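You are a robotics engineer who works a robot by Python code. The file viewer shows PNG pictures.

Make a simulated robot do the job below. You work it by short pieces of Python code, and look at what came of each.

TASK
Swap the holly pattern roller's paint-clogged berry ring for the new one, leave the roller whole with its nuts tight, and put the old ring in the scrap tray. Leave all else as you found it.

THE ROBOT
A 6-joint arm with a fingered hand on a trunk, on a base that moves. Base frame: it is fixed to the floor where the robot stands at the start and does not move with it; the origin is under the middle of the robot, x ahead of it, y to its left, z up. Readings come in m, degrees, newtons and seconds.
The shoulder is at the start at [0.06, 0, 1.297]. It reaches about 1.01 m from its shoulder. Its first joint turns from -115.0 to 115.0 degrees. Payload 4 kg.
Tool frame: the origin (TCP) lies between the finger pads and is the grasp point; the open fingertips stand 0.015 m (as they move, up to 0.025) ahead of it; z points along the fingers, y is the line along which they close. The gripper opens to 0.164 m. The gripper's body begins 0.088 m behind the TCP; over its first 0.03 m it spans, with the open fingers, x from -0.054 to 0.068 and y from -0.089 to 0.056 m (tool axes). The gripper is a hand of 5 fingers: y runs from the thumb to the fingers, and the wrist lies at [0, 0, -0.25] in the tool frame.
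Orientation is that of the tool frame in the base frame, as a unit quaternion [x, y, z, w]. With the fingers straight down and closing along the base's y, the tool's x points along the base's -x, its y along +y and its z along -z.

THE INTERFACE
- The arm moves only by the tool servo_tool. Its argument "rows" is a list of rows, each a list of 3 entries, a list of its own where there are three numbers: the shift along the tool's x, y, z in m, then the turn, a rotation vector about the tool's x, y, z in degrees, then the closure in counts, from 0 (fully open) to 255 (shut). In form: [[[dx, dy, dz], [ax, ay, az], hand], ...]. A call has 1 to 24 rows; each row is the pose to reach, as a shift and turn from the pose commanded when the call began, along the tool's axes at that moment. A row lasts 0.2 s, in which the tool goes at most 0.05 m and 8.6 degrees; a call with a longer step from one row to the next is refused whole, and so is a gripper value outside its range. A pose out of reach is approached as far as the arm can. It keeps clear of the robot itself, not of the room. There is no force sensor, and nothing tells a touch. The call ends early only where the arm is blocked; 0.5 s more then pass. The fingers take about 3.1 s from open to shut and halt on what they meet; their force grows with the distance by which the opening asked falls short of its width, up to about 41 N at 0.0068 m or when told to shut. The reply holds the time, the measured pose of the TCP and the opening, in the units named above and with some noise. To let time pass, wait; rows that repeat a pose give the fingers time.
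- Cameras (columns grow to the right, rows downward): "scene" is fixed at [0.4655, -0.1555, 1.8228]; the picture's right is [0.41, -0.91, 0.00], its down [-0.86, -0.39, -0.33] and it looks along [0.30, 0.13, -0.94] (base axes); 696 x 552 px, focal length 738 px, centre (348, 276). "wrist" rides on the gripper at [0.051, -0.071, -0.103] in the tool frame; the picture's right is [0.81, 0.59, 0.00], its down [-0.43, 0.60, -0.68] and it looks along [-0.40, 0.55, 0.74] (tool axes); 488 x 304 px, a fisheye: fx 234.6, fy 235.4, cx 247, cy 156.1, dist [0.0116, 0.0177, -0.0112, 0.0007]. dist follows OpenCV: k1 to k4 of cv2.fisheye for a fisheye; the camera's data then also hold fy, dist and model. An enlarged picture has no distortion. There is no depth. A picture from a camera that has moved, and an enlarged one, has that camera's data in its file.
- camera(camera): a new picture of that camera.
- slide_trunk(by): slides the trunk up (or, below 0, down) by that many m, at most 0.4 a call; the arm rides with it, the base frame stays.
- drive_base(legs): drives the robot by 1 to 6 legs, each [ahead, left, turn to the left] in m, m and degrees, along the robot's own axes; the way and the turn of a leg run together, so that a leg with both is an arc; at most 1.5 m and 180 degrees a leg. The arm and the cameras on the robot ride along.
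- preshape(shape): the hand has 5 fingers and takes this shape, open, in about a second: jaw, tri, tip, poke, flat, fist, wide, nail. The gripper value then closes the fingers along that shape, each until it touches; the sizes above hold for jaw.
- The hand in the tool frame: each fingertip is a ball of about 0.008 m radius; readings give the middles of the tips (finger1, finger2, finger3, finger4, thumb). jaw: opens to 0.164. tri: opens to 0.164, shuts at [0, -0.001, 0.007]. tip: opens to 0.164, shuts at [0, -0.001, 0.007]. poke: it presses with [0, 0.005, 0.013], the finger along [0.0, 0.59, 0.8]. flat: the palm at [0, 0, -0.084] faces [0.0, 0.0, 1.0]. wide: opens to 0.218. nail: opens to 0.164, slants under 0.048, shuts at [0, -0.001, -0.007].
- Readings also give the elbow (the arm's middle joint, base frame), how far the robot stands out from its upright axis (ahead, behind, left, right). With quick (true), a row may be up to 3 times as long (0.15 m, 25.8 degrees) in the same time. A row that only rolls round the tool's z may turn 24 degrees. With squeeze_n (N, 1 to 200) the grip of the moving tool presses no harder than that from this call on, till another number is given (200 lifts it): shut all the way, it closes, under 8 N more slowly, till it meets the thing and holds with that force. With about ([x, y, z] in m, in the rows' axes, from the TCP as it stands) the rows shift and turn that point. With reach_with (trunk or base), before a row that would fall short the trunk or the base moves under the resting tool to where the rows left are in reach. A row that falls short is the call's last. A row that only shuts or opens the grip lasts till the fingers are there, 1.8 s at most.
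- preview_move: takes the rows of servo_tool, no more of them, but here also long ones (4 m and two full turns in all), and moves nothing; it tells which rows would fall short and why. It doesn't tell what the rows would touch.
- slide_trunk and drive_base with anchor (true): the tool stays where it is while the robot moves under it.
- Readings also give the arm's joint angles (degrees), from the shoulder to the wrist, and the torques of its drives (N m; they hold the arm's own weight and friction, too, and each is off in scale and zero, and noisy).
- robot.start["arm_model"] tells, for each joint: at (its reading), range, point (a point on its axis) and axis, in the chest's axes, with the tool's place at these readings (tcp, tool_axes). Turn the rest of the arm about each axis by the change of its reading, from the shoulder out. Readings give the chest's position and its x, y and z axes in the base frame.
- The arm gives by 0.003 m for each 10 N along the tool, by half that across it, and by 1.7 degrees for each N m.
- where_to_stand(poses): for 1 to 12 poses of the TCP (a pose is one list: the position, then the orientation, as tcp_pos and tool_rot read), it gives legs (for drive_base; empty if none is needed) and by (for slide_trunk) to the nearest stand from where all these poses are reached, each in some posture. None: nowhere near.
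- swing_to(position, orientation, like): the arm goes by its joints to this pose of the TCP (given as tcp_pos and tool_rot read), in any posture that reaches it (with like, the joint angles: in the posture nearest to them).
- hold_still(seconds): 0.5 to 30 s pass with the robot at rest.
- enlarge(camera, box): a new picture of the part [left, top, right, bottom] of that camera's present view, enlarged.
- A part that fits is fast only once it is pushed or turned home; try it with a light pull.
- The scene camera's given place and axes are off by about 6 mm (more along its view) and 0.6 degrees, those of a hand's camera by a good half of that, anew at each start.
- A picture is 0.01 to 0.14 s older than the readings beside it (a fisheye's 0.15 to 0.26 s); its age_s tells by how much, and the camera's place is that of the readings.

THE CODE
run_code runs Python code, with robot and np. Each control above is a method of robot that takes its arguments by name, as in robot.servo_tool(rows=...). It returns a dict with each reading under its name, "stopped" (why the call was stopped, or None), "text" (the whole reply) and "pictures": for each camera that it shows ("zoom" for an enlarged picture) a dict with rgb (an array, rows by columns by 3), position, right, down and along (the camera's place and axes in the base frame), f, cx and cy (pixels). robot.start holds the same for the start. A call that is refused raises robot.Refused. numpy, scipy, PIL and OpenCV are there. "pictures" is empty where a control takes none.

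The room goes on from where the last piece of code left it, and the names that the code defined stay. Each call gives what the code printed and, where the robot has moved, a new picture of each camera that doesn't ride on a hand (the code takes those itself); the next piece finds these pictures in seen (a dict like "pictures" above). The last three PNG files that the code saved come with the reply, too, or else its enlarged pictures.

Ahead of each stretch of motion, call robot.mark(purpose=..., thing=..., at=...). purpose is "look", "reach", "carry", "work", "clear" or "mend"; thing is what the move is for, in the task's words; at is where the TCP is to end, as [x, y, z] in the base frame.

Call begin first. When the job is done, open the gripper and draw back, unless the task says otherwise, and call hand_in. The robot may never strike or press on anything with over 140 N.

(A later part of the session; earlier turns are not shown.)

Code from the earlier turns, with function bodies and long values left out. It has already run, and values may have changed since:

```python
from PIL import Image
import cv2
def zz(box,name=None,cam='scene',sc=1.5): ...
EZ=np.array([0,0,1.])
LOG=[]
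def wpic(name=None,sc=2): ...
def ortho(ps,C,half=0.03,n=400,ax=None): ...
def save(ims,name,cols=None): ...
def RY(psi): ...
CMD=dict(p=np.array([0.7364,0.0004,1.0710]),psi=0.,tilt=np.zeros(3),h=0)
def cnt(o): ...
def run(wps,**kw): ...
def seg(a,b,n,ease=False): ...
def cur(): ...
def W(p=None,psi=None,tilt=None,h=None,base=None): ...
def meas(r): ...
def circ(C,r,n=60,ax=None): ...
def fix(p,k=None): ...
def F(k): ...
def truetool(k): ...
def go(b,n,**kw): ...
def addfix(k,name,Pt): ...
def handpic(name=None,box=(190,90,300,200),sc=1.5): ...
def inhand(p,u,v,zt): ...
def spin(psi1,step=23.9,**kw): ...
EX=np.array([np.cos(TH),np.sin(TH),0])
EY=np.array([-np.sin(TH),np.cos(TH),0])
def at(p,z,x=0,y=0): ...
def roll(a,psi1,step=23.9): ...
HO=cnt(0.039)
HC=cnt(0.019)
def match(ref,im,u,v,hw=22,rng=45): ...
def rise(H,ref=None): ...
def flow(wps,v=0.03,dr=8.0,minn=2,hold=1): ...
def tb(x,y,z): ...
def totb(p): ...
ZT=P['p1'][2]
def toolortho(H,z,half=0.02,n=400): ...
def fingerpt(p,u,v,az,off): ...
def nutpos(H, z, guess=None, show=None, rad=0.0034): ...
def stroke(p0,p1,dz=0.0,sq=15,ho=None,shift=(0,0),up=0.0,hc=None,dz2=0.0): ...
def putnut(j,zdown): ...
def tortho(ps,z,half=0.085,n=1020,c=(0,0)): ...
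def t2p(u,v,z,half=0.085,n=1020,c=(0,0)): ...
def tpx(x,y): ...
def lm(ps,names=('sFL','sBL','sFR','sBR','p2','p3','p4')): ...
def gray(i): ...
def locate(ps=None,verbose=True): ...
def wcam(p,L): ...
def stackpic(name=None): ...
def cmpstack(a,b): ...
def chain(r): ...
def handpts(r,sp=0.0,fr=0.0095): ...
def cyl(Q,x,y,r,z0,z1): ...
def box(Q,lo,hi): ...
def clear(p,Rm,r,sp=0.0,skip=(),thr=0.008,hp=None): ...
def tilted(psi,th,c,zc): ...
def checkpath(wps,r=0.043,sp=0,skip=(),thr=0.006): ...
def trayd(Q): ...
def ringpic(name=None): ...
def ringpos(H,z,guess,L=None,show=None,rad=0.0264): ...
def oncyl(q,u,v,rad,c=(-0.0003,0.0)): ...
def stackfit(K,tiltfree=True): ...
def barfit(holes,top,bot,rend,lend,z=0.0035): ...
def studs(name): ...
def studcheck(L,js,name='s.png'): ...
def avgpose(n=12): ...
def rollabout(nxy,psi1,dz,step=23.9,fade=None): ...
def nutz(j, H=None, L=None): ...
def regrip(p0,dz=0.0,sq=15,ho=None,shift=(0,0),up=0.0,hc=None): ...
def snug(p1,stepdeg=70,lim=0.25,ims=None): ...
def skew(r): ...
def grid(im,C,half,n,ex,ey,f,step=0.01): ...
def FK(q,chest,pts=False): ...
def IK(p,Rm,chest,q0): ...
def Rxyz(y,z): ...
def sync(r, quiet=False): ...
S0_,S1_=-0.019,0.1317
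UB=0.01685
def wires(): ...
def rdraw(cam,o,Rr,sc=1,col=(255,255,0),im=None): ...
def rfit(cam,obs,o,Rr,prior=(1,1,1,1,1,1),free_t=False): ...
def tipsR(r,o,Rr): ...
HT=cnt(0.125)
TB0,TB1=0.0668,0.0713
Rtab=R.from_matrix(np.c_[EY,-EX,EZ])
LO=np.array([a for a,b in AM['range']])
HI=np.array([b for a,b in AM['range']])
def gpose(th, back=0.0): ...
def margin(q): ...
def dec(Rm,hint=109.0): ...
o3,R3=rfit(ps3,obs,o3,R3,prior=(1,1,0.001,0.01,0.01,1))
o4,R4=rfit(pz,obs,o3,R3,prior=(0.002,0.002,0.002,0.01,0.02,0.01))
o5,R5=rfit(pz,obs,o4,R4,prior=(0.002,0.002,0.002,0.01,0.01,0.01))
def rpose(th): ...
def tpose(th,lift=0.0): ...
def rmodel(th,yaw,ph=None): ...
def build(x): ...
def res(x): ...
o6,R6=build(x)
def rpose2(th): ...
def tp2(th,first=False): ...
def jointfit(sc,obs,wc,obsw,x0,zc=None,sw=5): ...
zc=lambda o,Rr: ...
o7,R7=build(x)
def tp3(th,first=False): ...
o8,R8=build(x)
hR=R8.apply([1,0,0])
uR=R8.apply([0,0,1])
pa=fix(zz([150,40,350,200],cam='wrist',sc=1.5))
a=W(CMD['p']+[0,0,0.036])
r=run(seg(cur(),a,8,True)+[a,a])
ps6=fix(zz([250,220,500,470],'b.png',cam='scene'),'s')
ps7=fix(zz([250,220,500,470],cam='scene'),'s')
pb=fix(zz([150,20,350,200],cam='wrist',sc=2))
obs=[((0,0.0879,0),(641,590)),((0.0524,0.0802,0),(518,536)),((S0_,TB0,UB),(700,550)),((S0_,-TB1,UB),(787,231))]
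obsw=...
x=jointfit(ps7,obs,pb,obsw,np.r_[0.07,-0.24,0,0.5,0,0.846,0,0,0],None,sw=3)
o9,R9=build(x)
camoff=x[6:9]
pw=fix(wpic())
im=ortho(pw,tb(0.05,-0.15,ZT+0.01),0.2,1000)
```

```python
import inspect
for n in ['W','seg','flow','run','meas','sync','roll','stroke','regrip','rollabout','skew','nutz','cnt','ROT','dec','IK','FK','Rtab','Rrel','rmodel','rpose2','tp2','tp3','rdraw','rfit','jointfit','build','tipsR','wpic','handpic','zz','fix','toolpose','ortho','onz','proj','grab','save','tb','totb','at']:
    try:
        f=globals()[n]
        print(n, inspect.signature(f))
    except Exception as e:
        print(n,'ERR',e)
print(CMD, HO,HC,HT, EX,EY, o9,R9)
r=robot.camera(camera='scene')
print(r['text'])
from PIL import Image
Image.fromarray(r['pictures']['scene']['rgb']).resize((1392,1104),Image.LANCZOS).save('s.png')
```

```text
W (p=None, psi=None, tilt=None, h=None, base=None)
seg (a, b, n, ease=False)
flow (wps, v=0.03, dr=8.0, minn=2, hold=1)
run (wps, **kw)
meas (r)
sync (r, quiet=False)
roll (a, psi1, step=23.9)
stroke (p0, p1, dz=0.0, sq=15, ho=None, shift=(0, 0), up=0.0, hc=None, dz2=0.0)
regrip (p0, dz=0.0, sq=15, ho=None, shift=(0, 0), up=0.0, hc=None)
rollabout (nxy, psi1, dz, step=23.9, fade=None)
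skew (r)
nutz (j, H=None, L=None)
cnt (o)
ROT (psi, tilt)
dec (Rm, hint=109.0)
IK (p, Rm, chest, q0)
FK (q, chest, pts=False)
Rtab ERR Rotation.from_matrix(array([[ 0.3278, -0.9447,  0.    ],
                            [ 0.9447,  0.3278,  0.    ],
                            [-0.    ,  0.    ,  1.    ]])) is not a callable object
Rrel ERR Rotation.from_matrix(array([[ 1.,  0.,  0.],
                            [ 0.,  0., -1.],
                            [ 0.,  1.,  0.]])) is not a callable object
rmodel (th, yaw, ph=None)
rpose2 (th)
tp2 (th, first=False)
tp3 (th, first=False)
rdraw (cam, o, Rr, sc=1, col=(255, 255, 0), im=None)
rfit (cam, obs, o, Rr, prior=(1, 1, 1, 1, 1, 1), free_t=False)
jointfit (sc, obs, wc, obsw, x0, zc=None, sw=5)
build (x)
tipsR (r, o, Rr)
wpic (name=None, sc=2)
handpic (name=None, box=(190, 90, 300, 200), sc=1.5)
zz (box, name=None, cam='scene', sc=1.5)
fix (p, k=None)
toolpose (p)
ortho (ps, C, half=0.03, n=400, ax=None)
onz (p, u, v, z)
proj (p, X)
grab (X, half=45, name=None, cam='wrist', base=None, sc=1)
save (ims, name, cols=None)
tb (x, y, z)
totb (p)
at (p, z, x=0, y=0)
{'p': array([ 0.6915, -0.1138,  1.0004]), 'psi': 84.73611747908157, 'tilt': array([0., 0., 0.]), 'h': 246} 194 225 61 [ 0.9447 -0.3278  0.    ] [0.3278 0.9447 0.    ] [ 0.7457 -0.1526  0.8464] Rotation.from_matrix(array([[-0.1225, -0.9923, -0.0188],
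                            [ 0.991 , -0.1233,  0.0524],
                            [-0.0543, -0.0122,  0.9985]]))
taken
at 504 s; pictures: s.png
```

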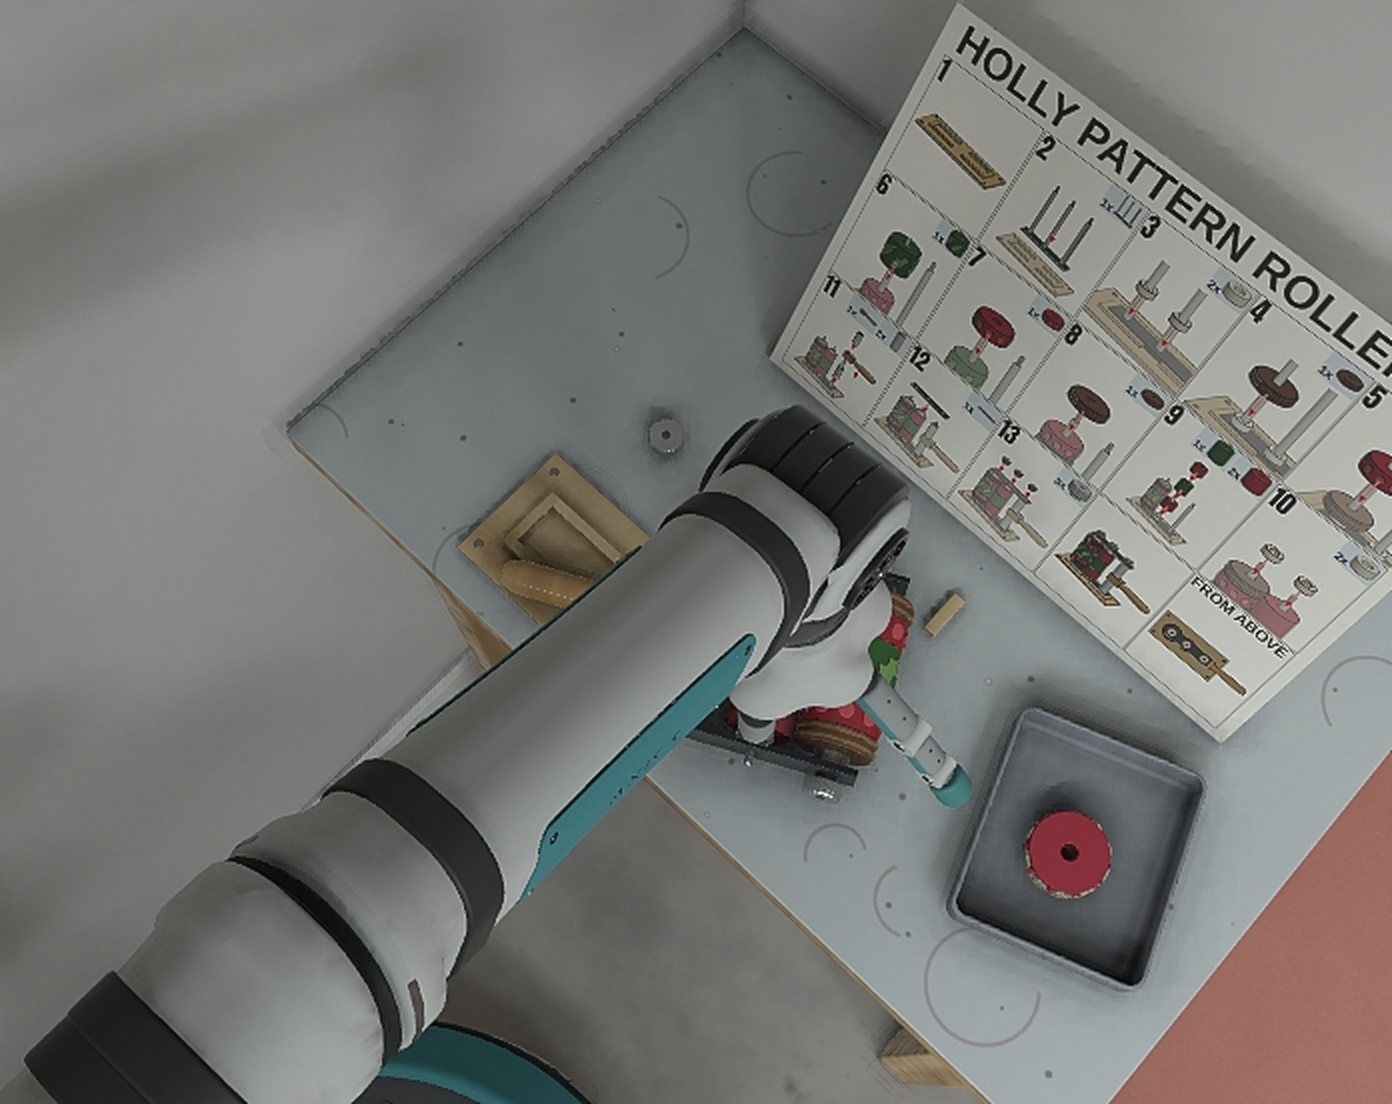

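```python
np.set_printoptions(precision=4,suppress=True,linewidth=200)
for i,r in enumerate(LOG):
    if i<125: continue
    c=r.get('cmd')
    print(i,r['time_s'],r['shape'],'tcp',np.array(totb(r['tcp_pos'])).round(4),'psi %.0f'%c['psi'],c['tilt'].round(0),'h %.0f'%c['h'],'op',r['opening'],'base',r['robot x, y, heading'],'ch',r['chest position'][2],np.array(r['joint angles']).round(0))
print(LOG[-1]['text'])
print(LO,HI)
```

```text
125 370.9 jaw tcp [0.0012 0.0009 0.9873] psi -12 [0. 0. 0.] h 225 op 0.0267 base [0.2167, 0.0012, -0.1] ch 1.2959 [-10.  36.   0. 113.  -0.  32. -91.]
126 371.8 jaw tcp [-0.0003  0.0007  0.9864] psi 58 [0. 0. 0.] h 225 op 0.0267 base [0.2167, 0.0012, -0.1] ch 1.2959 [-10.  36.   0. 113.  -0.  32. -22.]
127 372.9 jaw tcp [-0.0001  0.0012  0.9861] psi 128 [0. 0. 0.] h 225 op 0.0263 base [0.2168, 0.0012, -0.1] ch 1.2958 [-10.  36.   0. 112.   0.  32.  48.]
128 374.0 jaw tcp [0.0016 0.0006 0.9863] psi 198 [0. 0. 0.] h 225 op 0.0259 base [0.2168, 0.0012, -0.1] ch 1.2958 [-10.  36.   0. 112.   0.  32. 118.]
129 377.5 jaw tcp [-0.2781 -0.0963  0.986 ] psi 198 [0. 0. 0.] h 225 op 0.0201 base [-0.0832, -0.0012, -0.3] ch 1.2963 [-10.  36.   0. 112.  -0.  32. 118.]
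130 378.4 wide tcp [-0.2809 -0.0965  0.9874] psi 198 [0. 0. 0.] h 0 op 0.1859 base [-0.0836, -0.0013, -0.3] ch 1.2961 [-10.  36.   0. 112.   0.  32. 118.]
131 383.6 wide tcp [-0.2793 -0.0967  0.6088] psi 198 [0. 0. 0.] h 0 op 0.2173 base [-0.0835, -0.0013, -0.3] ch 0.9172 [-10.  36.   0. 112.   0.  32. 118.]
132 388.7 wide tcp [-0.28   -0.0967  0.2277] psi 198 [0. 0. 0.] h 0 op 0.2173 base [-0.0835, -0.0013, -0.3] ch 0.5392 [-10.  36.   0. 112.   0.  32. 118.]
133 392.3 wide tcp [-0.1331 -0.0436  0.0961] psi 131 [0. 0. 0.] h 0 op 0.2173 base [-0.0835, -0.0013, -0.3] ch 0.5392 [-8. 70.  0. 69. -0. 41. 49.]
134 393.7 wide tcp [-0.1297 -0.0369  0.0205] psi 131 [0. 0. 0.] h 0 op 0.2173 base [-0.0835, -0.0013, -0.3] ch 0.5392 [-8. 81.  0. 58. -0. 41. 49.]
135 396.2 wide tcp [-0.1275 -0.0374  0.0221] psi 131 [0. 0. 0.] h 130 op 0.153 base [-0.0835, -0.0013, -0.3] ch 0.5392 [-8. 81.  0. 59. -0. 40. 50.]
136 397.9 wide tcp [-0.1352 -0.0479  0.0477] psi 131 [0. 0. 0.] h 130 op 0.1372 base [-0.0835, -0.0013, -0.3] ch 0.5385 [-8. 76.  0. 65. -0. 39. 49.]
137 406.3 wide tcp [-0.1317 -0.0488  0.0348] psi 131 [0. 0. 0.] h 130 op 0.1204 base [-0.0835, -0.0012, -0.3] ch 0.5388 [-6. 76.  0. 69.  5. 31. 42.]
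138 409.5 wide tcp [-0.1357 -0.0476  0.028 ] psi 131 [0. 0. 0.] h 0 op 0.2184 base [-0.0835, -0.0013, -0.3] ch 0.5392 [-7. 79.  0. 62. -0. 39. 48.]
139 410.8 wide tcp [-0.1356 -0.049   0.0846] psi 131 [0. 0. 0.] h 0 op 0.2184 base [-0.0835, -0.0013, -0.3] ch 0.5392 [-7. 71.  0. 69. -0. 40. 48.]
140 411.7 tri tcp [-0.1354 -0.0488  0.0846] psi 131 [0. 0. 0.] h 0 op 0.1637 base [-0.0835, -0.0013, -0.3] ch 0.5392 [-7. 71.  0. 69. -0. 40. 48.]
141 413.7 tri tcp [-0.1461 -0.0445  0.0748] psi 38 [0. 0. 0.] h 61 op 0.1254 base [-0.0835, -0.0013, -0.3] ch 0.5392 [ -8.  71.   0.  71.  -0.  39. -44.]
142 415.4 tri tcp [-0.1468 -0.0461  0.0165] psi 38 [0. 0. 0.] h 61 op 0.125 base [-0.0835, -0.0013, -0.3] ch 0.5392 [ -8.  79.   0.  64.  -0.  37. -44.]
143 417.5 tri tcp [-0.1475 -0.0466  0.0173] psi 38 [0. 0. 0.] h 121 op 0.0929 base [-0.0836, -0.0013, -0.3] ch 0.5392 [ -8.  79.   0.  64.  -0.  37. -44.]
144 419.3 tri tcp [-0.1475 -0.0527  0.056 ] psi 38 [0. 0. 0.] h 121 op 0.0811 base [-0.0835, -0.0013, -0.3] ch 0.5393 [ -8.  73.   0.  70.  -0.  36. -45.]
145 420.9 tri tcp [-0.1456 -0.047   0.0556] psi 38 [0. 0. 0.] h 61 op 0.1256 base [-0.0835, -0.0013, -0.3] ch 0.5392 [ -8.  73.   0.  69.  -0.  38. -44.]
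146 422.4 tri tcp [-0.1467 -0.0466  0.0153] psi 38 [0. 0. 0.] h 61 op 0.1246 base [-0.0835, -0.0013, -0.3] ch 0.5392 [ -8.  79.   0.  64.   0.  36. -44.]
147 424.7 tri tcp [-0.1475 -0.047   0.0137] psi 38 [0. 0. 0.] h 177 op 0.0719 base [-0.0835, -0.0013, -0.3] ch 0.5392 [ -8.  80.   0.  63.  -1.  38. -44.]
148 428.9 tri tcp [-0.1514 -0.0575  0.0505] psi 38 [0. 0. 0.] h 177 op 0.0589 base [-0.0835, -0.0012, -0.3] ch 0.5391 [ -7.  73.   0.  71.  -1.  37. -45.]
149 431.0 tri tcp [-0.1513 -0.0573  0.0503] psi 38 [0. 0. 0.] h 177 op 0.0588 base [-0.0835, -0.0013, -0.3] ch 0.5391 [ -7.  73.   0.  71.  -1.  37. -45.]
150 438.6 tri tcp [-0.2406 -0.2356  0.4281] psi 19 [0. 0. 0.] h 177 op 0.0584 base [-0.0835, -0.0013, -0.3] ch 0.5392 [  7.  13.   0. 111.  -1.  56. -78.]
151 444.6 tri tcp [-0.2402 -0.2343  0.6669] psi 19 [0. 0. 0.] h 177 op 0.0584 base [-0.0835, -0.0013, -0.3] ch 0.7763 [  7.  13.   0. 111.  -1.  56. -78.]
152 448.2 tri tcp [-0.2398 -0.2342  0.9031] psi 19 [0. 0. 0.] h 177 op 0.0585 base [-0.0835, -0.0013, -0.3] ch 1.0114 [  7.  13.   0. 111.  -1.  56. -78.]
153 450.7 tri tcp [-0.048  -0.2618  0.8659] psi 19 [0. 0. 0.] h 177 op 0.0579 base [-0.0835, -0.0013, -0.3] ch 1.0126 [ 13.  44.   0.  69.  -1.  67. -84.]
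154 455.1 tri tcp [-0.0472 -0.2619  0.8511] psi 19 [0. 0. 0.] h 177 op 0.0579 base [-0.0835, -0.0013, -0.3] ch 1.0127 [ 13.  45.   0.  70.  -1.  66. -84.]
155 457.1 tri tcp [-0.0492 -0.2613  0.8354] psi 19 [0. 0. 0.] h 129 op 0.0898 base [-0.0835, -0.0013, -0.3] ch 1.0126 [ 13.  45.   0.  71.  -0.  64. -84.]
156 466.6 tri tcp [-0.0488 -0.2616  0.8399] psi 19 [0. 0. 0.] h 48 op 0.1333 base [-0.0835, -0.0013, -0.3] ch 1.0103 [ 13.  45.   0.  71.  -0.  64. -84.]
157 468.3 tri tcp [-0.0485 -0.2614  0.9057] psi 19 [0. 0. 0.] h 48 op 0.1326 base [-0.0835, -0.0013, -0.3] ch 1.0103 [ 13.  41.   0.  67.  -0.  71. -84.]
158 469.8 tri tcp [-0.0816 -0.1667  0.9064] psi 19 [0. 0. 0.] h 48 op 0.1326 base [-0.0812, 0.1022, -0.3] ch 1.0104 [ 13.  42.   0.  67.  -0.  71. -84.]
159 474.8 tri tcp [-0.1753 -0.2354  0.9739] psi 104 [-30. -85.  -0.] h 156 op 0.0648 base [-0.0813, 0.1023, -0.3] ch 1.0109 [ 19.  16.   0. 143.  -1. -70.  -5.]
160 477.0 tri tcp [-0.1732 -0.2363  0.8449] psi 104 [-30. -85.  -0.] h 156 op 0.0648 base [-0.0813, 0.1023, -0.3] ch 0.8817 [ 19.  16.   0. 143.  -1. -70.  -5.]
161 478.5 tri tcp [-0.1138 -0.2392  0.8379] psi 102 [-26. -87.   0.] h 156 op 0.0648 base [-0.0813, 0.1023, -0.3] ch 0.8817 [ 21.  23.   0. 133.  -5. -67.  -3.]
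162 480.3 tri tcp [-0.115  -0.2402  0.8413] psi 102 [-26. -87.   0.] h 233 op 0.0306 base [-0.0813, 0.1023, -0.3] ch 0.8817 [ 21.  23.   0. 133.  -5. -68.  -3.]
163 482.6 tri tcp [-0.102  -0.2405  0.884 ] psi 107 [-24. -68.   0.] h 233 op 0.0258 base [-0.0812, 0.1023, -0.3] ch 0.8823 [ 20.   8.   0. 128.  -3. -28.  -0.]
164 488.1 tri tcp [-0.0425 -0.2222  0.9304] psi 93 [-11. -32.   0.] h 233 op 0.0151 base [-0.0813, 0.1023, -0.3] ch 0.8823 [ 18.  19.   0.  85.   0.  41. -15.]
165 491.8 tri tcp [-0.0407 -0.2227  0.9298] psi 93 [-11. -32.   0.] h 233 op 0.0154 base [-0.0813, 0.1023, -0.3] ch 1.0899 [ 18.  32.   0.  98.   0.  16. -16.]
166 496.1 tri tcp [-0.0431 -0.223   0.9316] psi 93 [-11. -32.   0.] h 233 op 0.0149 base [0.1041, 0.0392, -0.2] ch 1.0895 [ 17.   6.   0. 136.  -5.   3. -10.]
167 499.2 tri tcp [ 0.002  -0.1992  0.9449] psi 85 [0. 0. 0.] h 233 op 0.0145 base [0.1039, 0.0393, -0.2] ch 1.0895 [ 15.  25.   0.  99.  -0.  55. -20.]
168 500.7 tri tcp [ 0.0014 -0.2038  0.952 ] psi 85 [0. 0. 0.] h 246 op 0.0144 base [0.1039, 0.0393, -0.2] ch 1.0895 [ 16.  24.   0. 100.  -0.  56. -21.]
169 502.1 tri tcp [ 0.0011 -0.2036  0.9673] psi 85 [0. 0. 0.] h 246 op 0.0094 base [0.1039, 0.0393, -0.2] ch 1.0895 [ 16.  23.   0.  99.  -0.  57. -21.]
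170 504.3 tri tcp [-0.0001 -0.2036  1.0038] psi 85 [0. 0. 0.] h 246 op 0.0052 base [0.1039, 0.0393, -0.2] ch 1.0896 [ 16.  21.   0.  97.  -0.  62. -21.]
time_s: 504.3
tcp_pos: [0.687, -0.1109, 1.0038]
tool_rot: [0.673, 0.739, 0.001, 0.005]
opening: 0.0052
shape: tri
fingertips: [[0.1113, -0.0361, -0.0094], [0.0063, 0.0089, 0.0074], [-0.0071, 0.0094, 0.0077], [-0.1114, -0.0368, -0.0108], [-0.0007, -0.0107, 0.0072]]
joint angles: [15.5, 20.7, 0.0, 96.8, -0.2, 61.9, -21.0]
joint torques: [-0.15, -18.67, -0.14, -8.46, -0.15, -0.07, 0.02]
elbow: [0.3221, -0.0102, 1.4064]
joints allow a turn about the tool's z of: [190.0, -150.0]
trunk travel left (down, up): [-0.618, 0.372]
robot x, y, heading: [0.1039, 0.0393, -0.2]
stands out: [0.638, 0.327, 0.308, 0.308]
chest position: [0.1069, 0.0369, 1.0896]
chest axes: [[1.0, -0.0043, -0.0014], [0.0043, 1.0, -0.0004], [0.0014, 0.0003, 1.0]]
[-112.  -18.    0.    2. -164.  -81. -172.] [112. 155.   0. 147. 164.  81. 172.]
at 504 s; pictures: none, as the robot has not moved
```

```python
for i in (142,143,144,146,147,148,153,154,155,156,161,162,163,164,167,168,169):
    print(i,(np.array(LOG[i]['fingertips'])*1000).round(0).tolist())
for nm_,oo,RR in (('o3',o3,R3),('o4',o4,R4),('o5',o5,R5),('o6',o6,R6),('o7',o7,R7),('o8',o8,R8),('o9',o9,R9)):
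    print(nm_,np.array(totb(oo)).round(4),(Rtab.inv()*RR).as_rotvec(degrees=True).round(1))
p=zz((230,190,520,420),sc=1.5)
im=rdraw(fix(p,'s'),o9,R9)
Image.fromarray(im).save('a.png')
wpic('w.png',sc=2.5)
```

```text
142 [[113.0, -37.0, -10.0], [42.0, 56.0, 7.0], [-42.0, 58.0, 7.0], [-112.0, -36.0, -11.0], [0.0, -70.0, 7.0]]
143 [[112.0, -36.0, -11.0], [31.0, 44.0, 7.0], [-31.0, 44.0, 6.0], [-110.0, -35.0, -8.0], [-0.0, -56.0, 7.0]]
144 [[112.0, -36.0, -11.0], [30.0, 39.0, 6.0], [-29.0, 36.0, 6.0], [-110.0, -35.0, -8.0], [0.0, -46.0, 5.0]]
146 [[112.0, -36.0, -11.0], [42.0, 57.0, 6.0], [-41.0, 56.0, 7.0], [-110.0, -35.0, -8.0], [-1.0, -72.0, 7.0]]
147 [[111.0, -39.0, -12.0], [7.0, 26.0, -0.0], [-7.0, 20.0, -2.0], [-103.0, -33.0, -3.0], [1.0, -49.0, 4.0]]
148 [[89.0, -30.0, 4.0], [8.0, 25.0, 1.0], [-7.0, 26.0, 2.0], [-89.0, -29.0, 6.0], [-1.0, -37.0, 4.0]]
153 [[89.0, -30.0, 6.0], [8.0, 25.0, 2.0], [-7.0, 25.0, 2.0], [-89.0, -29.0, 6.0], [0.0, -36.0, 4.0]]
154 [[90.0, -30.0, 4.0], [7.0, 23.0, 0.0], [-8.0, 24.0, 1.0], [-89.0, -29.0, 6.0], [0.0, -37.0, 4.0]]
155 [[112.0, -37.0, -10.0], [29.0, 44.0, 7.0], [-29.0, 43.0, 7.0], [-112.0, -36.0, -10.0], [0.0, -53.0, 7.0]]
156 [[112.0, -37.0, -10.0], [44.0, 60.0, 8.0], [-44.0, 61.0, 7.0], [-112.0, -36.0, -10.0], [0.0, -75.0, 6.0]]
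161 [[111.0, -36.0, -9.0], [22.0, 32.0, 7.0], [-24.0, 32.0, 7.0], [-111.0, -37.0, -9.0], [0.0, -40.0, 6.0]]
162 [[110.0, -36.0, -8.0], [16.0, 20.0, 7.0], [-16.0, 22.0, 8.0], [-106.0, -35.0, -4.0], [-0.0, -22.0, 6.0]]
163 [[97.0, -31.0, 2.0], [6.0, 3.0, -2.0], [-2.0, 4.0, -2.0], [-100.0, -33.0, -1.0], [-0.0, -8.0, -2.0]]
164 [[114.0, -36.0, -11.0], [9.0, 13.0, 6.0], [-9.0, 12.0, 6.0], [-113.0, -36.0, -11.0], [-0.0, -15.0, 6.0]]
167 [[114.0, -36.0, -11.0], [9.0, 13.0, 6.0], [-9.0, 12.0, 6.0], [-113.0, -37.0, -12.0], [-0.0, -14.0, 7.0]]
168 [[98.0, -31.0, 1.0], [6.0, 9.0, 4.0], [-8.0, 9.0, 4.0], [-98.0, -32.0, 0.0], [0.0, -10.0, 4.0]]
169 [[90.0, -28.0, 4.0], [3.0, 6.0, 3.0], [-5.0, 8.0, 4.0], [-89.0, -30.0, 5.0], [0.0, -7.0, 3.0]]
o3 [-0.0453 -0.2929  0.8465] [-1.5  5.5  2. ]
o4 [-0.0442 -0.2894  0.8445] [-2.   4.8  2.9]
o5 [-0.0438 -0.2886  0.848 ] [-2.2  5.   2.9]
o6 [-0.0398 -0.3094  0.8604] [14.8  5.4 19.3]
o7 [-0.0005 -0.2974  0.8877] [57.3 11.9 22. ]
o8 [ 0.0382 -0.2853  0.8903] [89.1 18.1 21.5]
o9 [ 0.069  -0.2238  0.8464] [-1.4  2.9 26.2]
at 504 s; pictures: a.png, w.png
```

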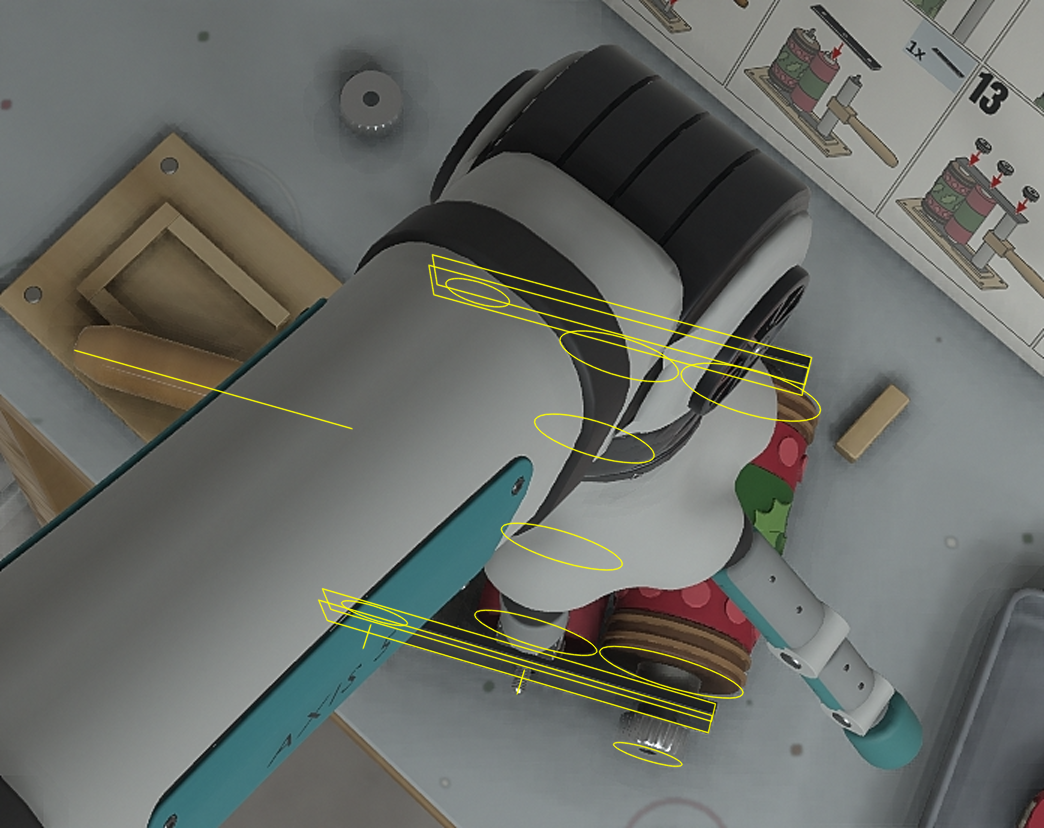

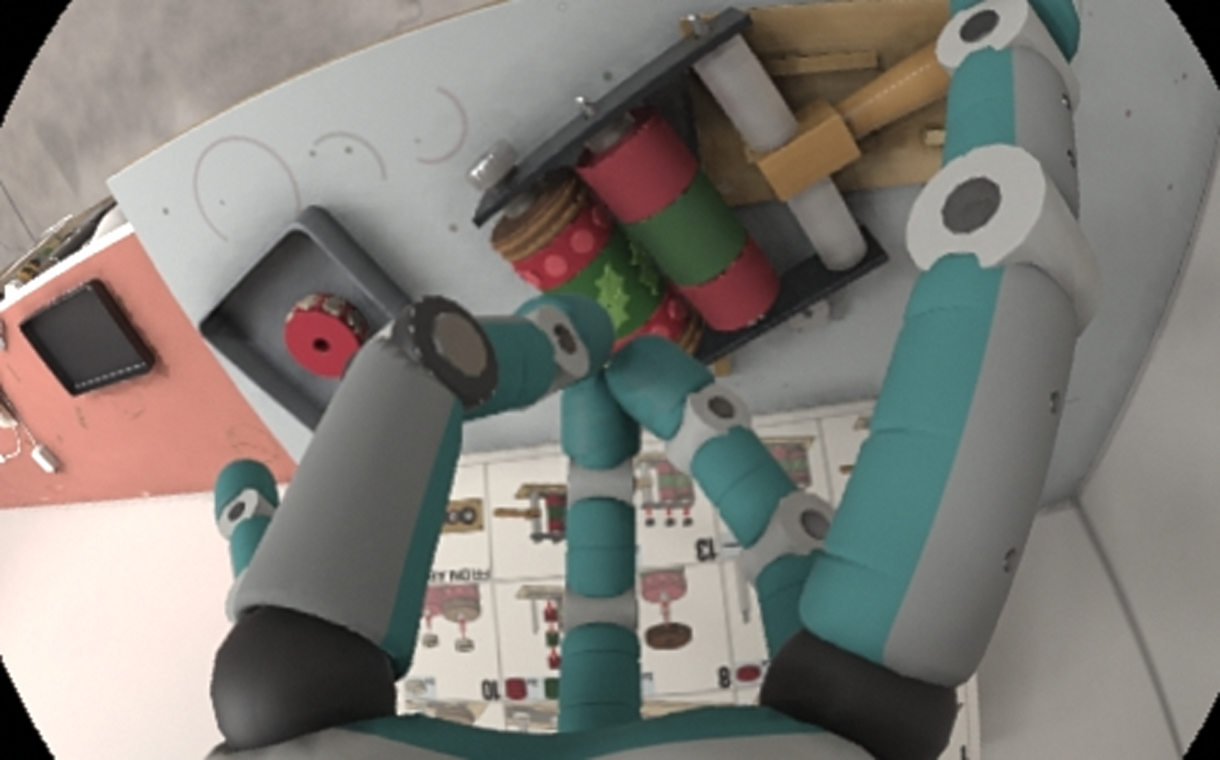

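```python
hv=R9.apply([1,0,0]);hv[2]=0;hv/=np.linalg.norm(hv);tv=np.cross(EZ,hv)
yaw9=np.degrees(np.arctan2(-hv@EX,hv@EY));psiG=19.1-yaw9
G=o9+0.031*hv+0.007*tv;print(yaw9,psiG,totb(G),RY(psiG).apply([0,1,0]),hv)
ch=np.array(LOG[-1]['chest position']);q0=LOG[-1]['joint angles']
print(IK(at(G,ZT+0.018),RY(psiG),ch,q0),IK(tb(-0.037,-0.274,ZT+0.018),RY(19),ch,q0))
OFFC=np.array([0.0035,-0.0005,-0.001])   # cmd - true
P=at(G,0.905)+OFFC
robot.mark(purpose='mend',thing='holly pattern roller',at=[float(x) for x in at(G,ZT+0.018)])
r=run(flow([W(P,psi=psiG,h=HT)],v=0.025,dr=8.0),squeeze_n=200);meas(r)
print(r['fingertips'])
H=wpic()
im=rdraw(fix(H),o9+camoff,R9,sc=2.5);Image.fromarray(im).save('w.png')
```

```text
26.18015882250705 -7.080158822507048 [ 0.049  -0.199   0.8464] [-0.1233  0.9924  0.    ] [-0.1226  0.9925  0.    ]
(array([  15.5,   41.9,    0. ,   90. ,   -0.1,   48.2, -112.6]), np.float64(0.0)) (array([ 23.4,  31.3,   0. , 108.8,  -0.1,  39.9, -94.3]), np.float64(0.0))
t 507.5 cmd [ 0.7384 -0.1232  0.904 ] -7.1 dp mm [-4.4  2.   2.8] drot [ 0.46 -0.09  0.08] open 0.0846 j7 -112.3 tq [-0.44, -23.09, -0.12, -8.1, -0.19, -0.07, 0.08]
[[0.1132, -0.0374, -0.0115], [0.0295, 0.0399, 0.006], [-0.0289, 0.0403, 0.0065], [-0.1129, -0.0361, -0.0109], [0.0, -0.0507, 0.0069]]
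at 508 s; pictures: scene, w.png
```

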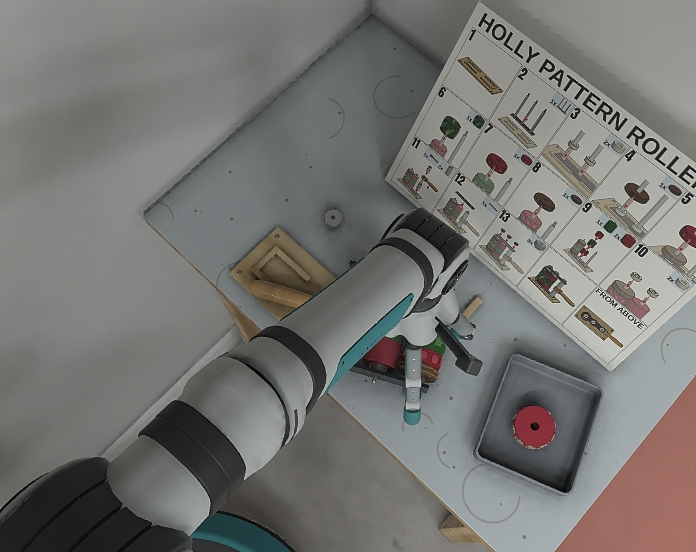

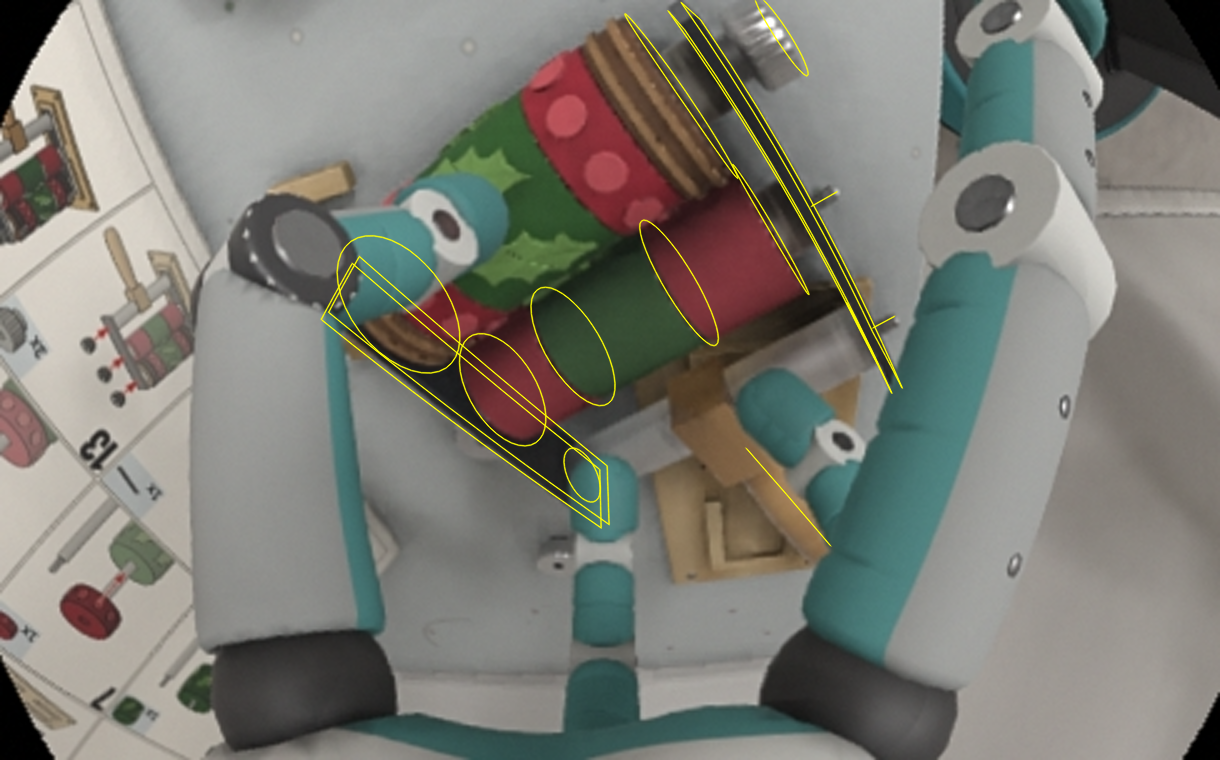

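```python
OFFC=np.array([0.004,0.0,-0.0012])
P=at(G,ZT+0.0185)+OFFC
wp=[W(CMD['p']+[0,0,-0.002])]
r=run(wp+seg(wp[-1],W(at(P,ZT+0.045)),3)+seg(W(at(P,ZT+0.045)),W(P),3)+[W(P)]);meas(r)
tipsR(r,o9+camoff,R9)
H=wpic()
im=rdraw(fix(H),o9+camoff,R9,sc=2.5);Image.fromarray(im).save('w.png')
```

```text
t 510.0 cmd [ 0.7389 -0.1227  0.8357] -7.1 dp mm [-2.4  1.7  5.1] drot [ 0.11  0.12 -0.14] open 0.1235 j7 -112.5 tq [-0.1, -20.14, -0.15, -6.1, -0.2, -0.21, 0.05]
r [0.1192 0.0704 0.0695 0.1185 0.07  ] z [-0.0115  0.006   0.0075 -0.0109  0.0069] az [ -18.   54.  126. -162.  -90.]
[[  -8.  118.    6.]
 [  87.   47.   -7.]
 [  87.  -36.  -10.]
 [  -6. -108.    2.]
 [ -39.    4.  -16.]]
at 510 s; pictures: scene, w.png
```

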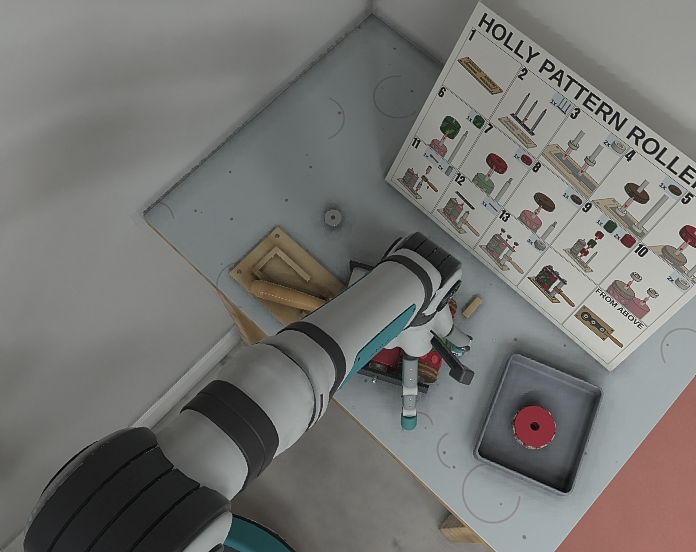

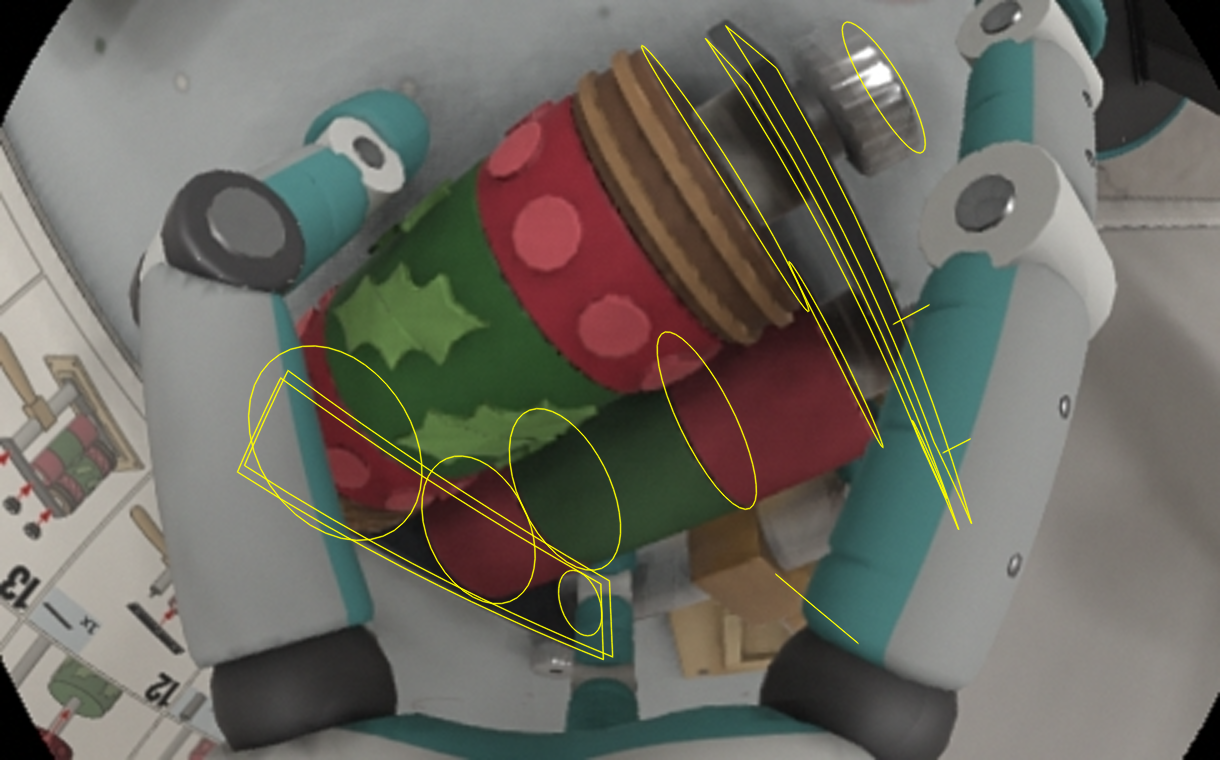

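```python
p0=CMD['p'].copy()
a=W(p0+[0,0,-0.002],h=cnt(0.114));b=W(p0+[0,0,-0.004],h=cnt(0.108));c=W(h=177,base=b)
r=run([a,b,c,c,c],squeeze_n=200);meas(r);tipsR(r,o9+camoff,R9)
H=wpic();im1=rdraw(fix(H),o9+camoff,R9,sc=2)
Image.fromarray(im1).save('w.png')
```

```text
t 515.9 cmd [ 0.7389 -0.1227  0.8317] -7.1 dp mm [-3.   0.3  2.6] drot [ 0.01 -0.11 -0.49] open 0.0688 j7 -113.1 tq [-1.4, -24.68, -0.17, -7.94, 0.26, -0.17, 0.25]
r [0.1285 0.0395 0.0291 0.1161 0.0436] z [-0.0207  0.0022  0.0018 -0.0094  0.005 ] az [ -19.   81.  107. -162.  -90.]
[[ -14.  127.    8.]
 [  69.   13.  -12.]
 [  58.   -2.  -12.]
 [  -5. -105.   -5.]
 [ -14.    6.  -19.]]
at 516 s; pictures: scene, w.png
```

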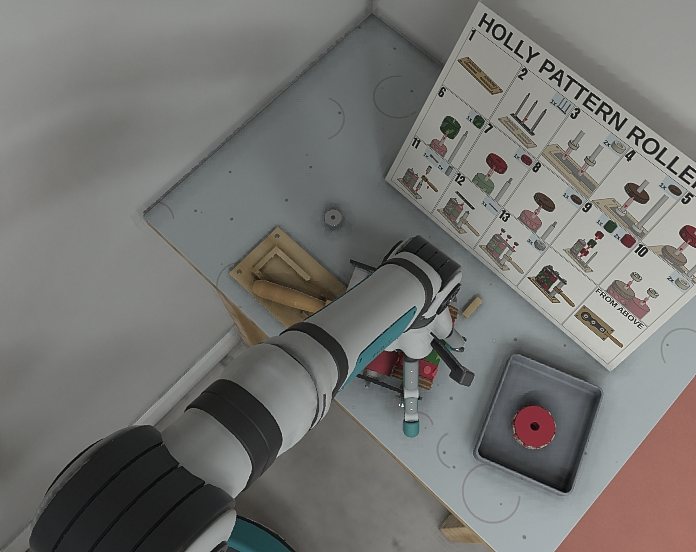

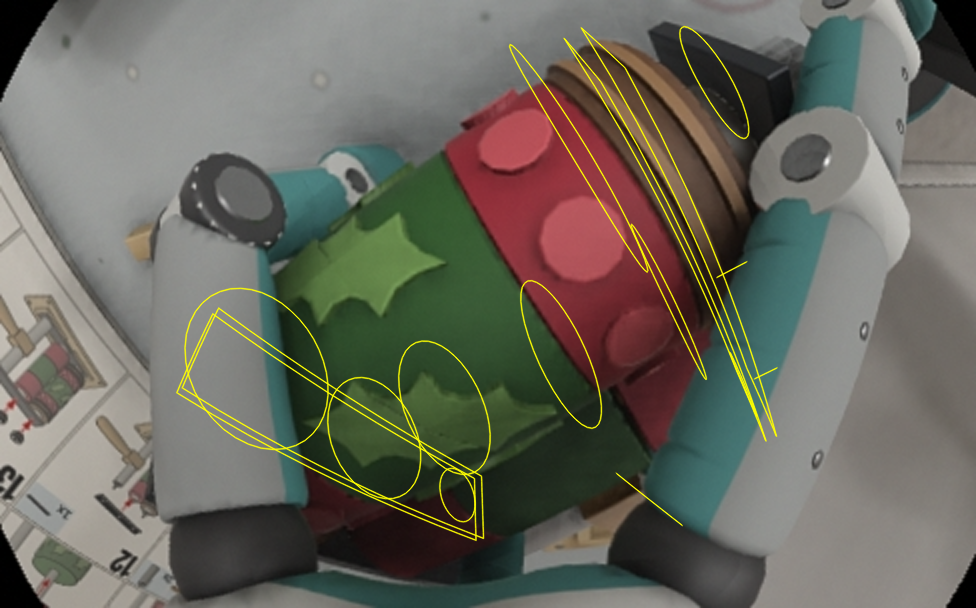

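```python
ps=fix(zz((230,210,500,450),'a.png',sc=1.6),'s')
H=wpic('w.png',sc=2.5)
```

```text
at 519 s; pictures: a.png, w.png
```

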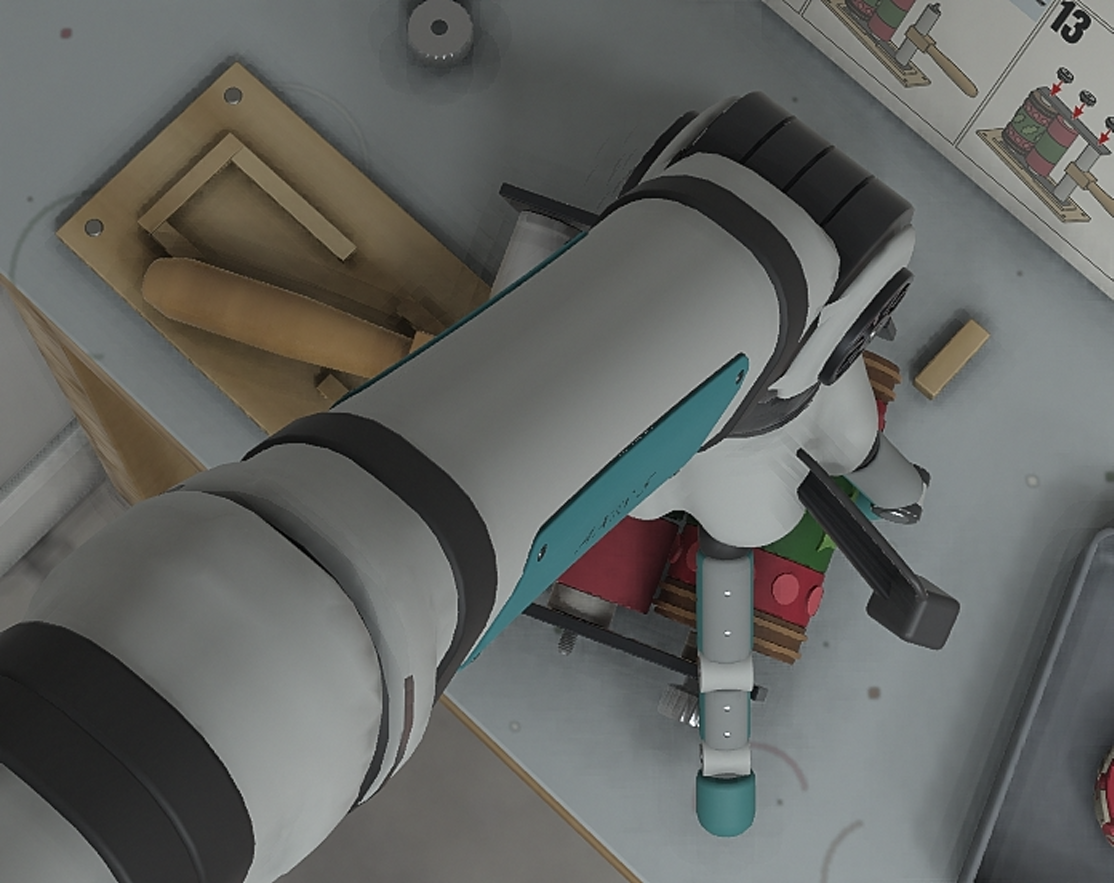

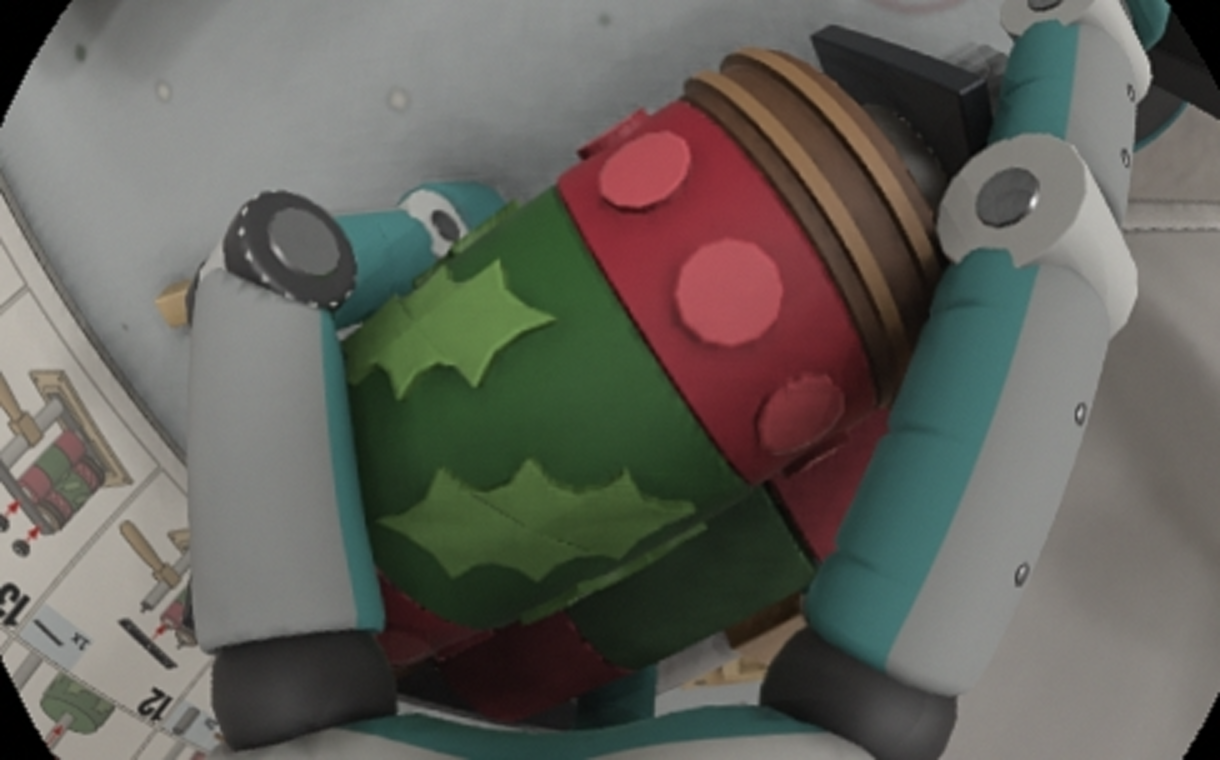

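```python
p0=CMD['p'].copy()
wp=seg(cur(),W(p0+[0,0,0.025]),5,ease=True)
r=run(wp);meas(r);tipsR(r,o9+camoff,R9)
ps=fix(zz((230,210,500,450),'a.png',sc=1.6),'s')
H=wpic('w.png',sc=2)
```

```text
t 521.9 cmd [ 0.7389 -0.1227  0.8567] -7.1 dp mm [-1.7  1.3  0.1] drot [ 0.49 -0.43 -0.26] open 0.0685 j7 -112.5 tq [-0.13, -29.03, -0.23, -10.71, -0.09, 0.15, 0.06]
r [0.1282 0.0379 0.0291 0.1154 0.0436] z [-0.0211  0.0014  0.0006 -0.0092  0.005 ] az [ -18.   83.  104. -162.  -90.]
[[ -13.  126.   31.]
 [  67.    9.   11.]
 [  57.   -3.   12.]
 [  -6. -106.   18.]
 [ -14.    4.    4.]]
at 523 s; pictures: scene, a.png, w.png
```

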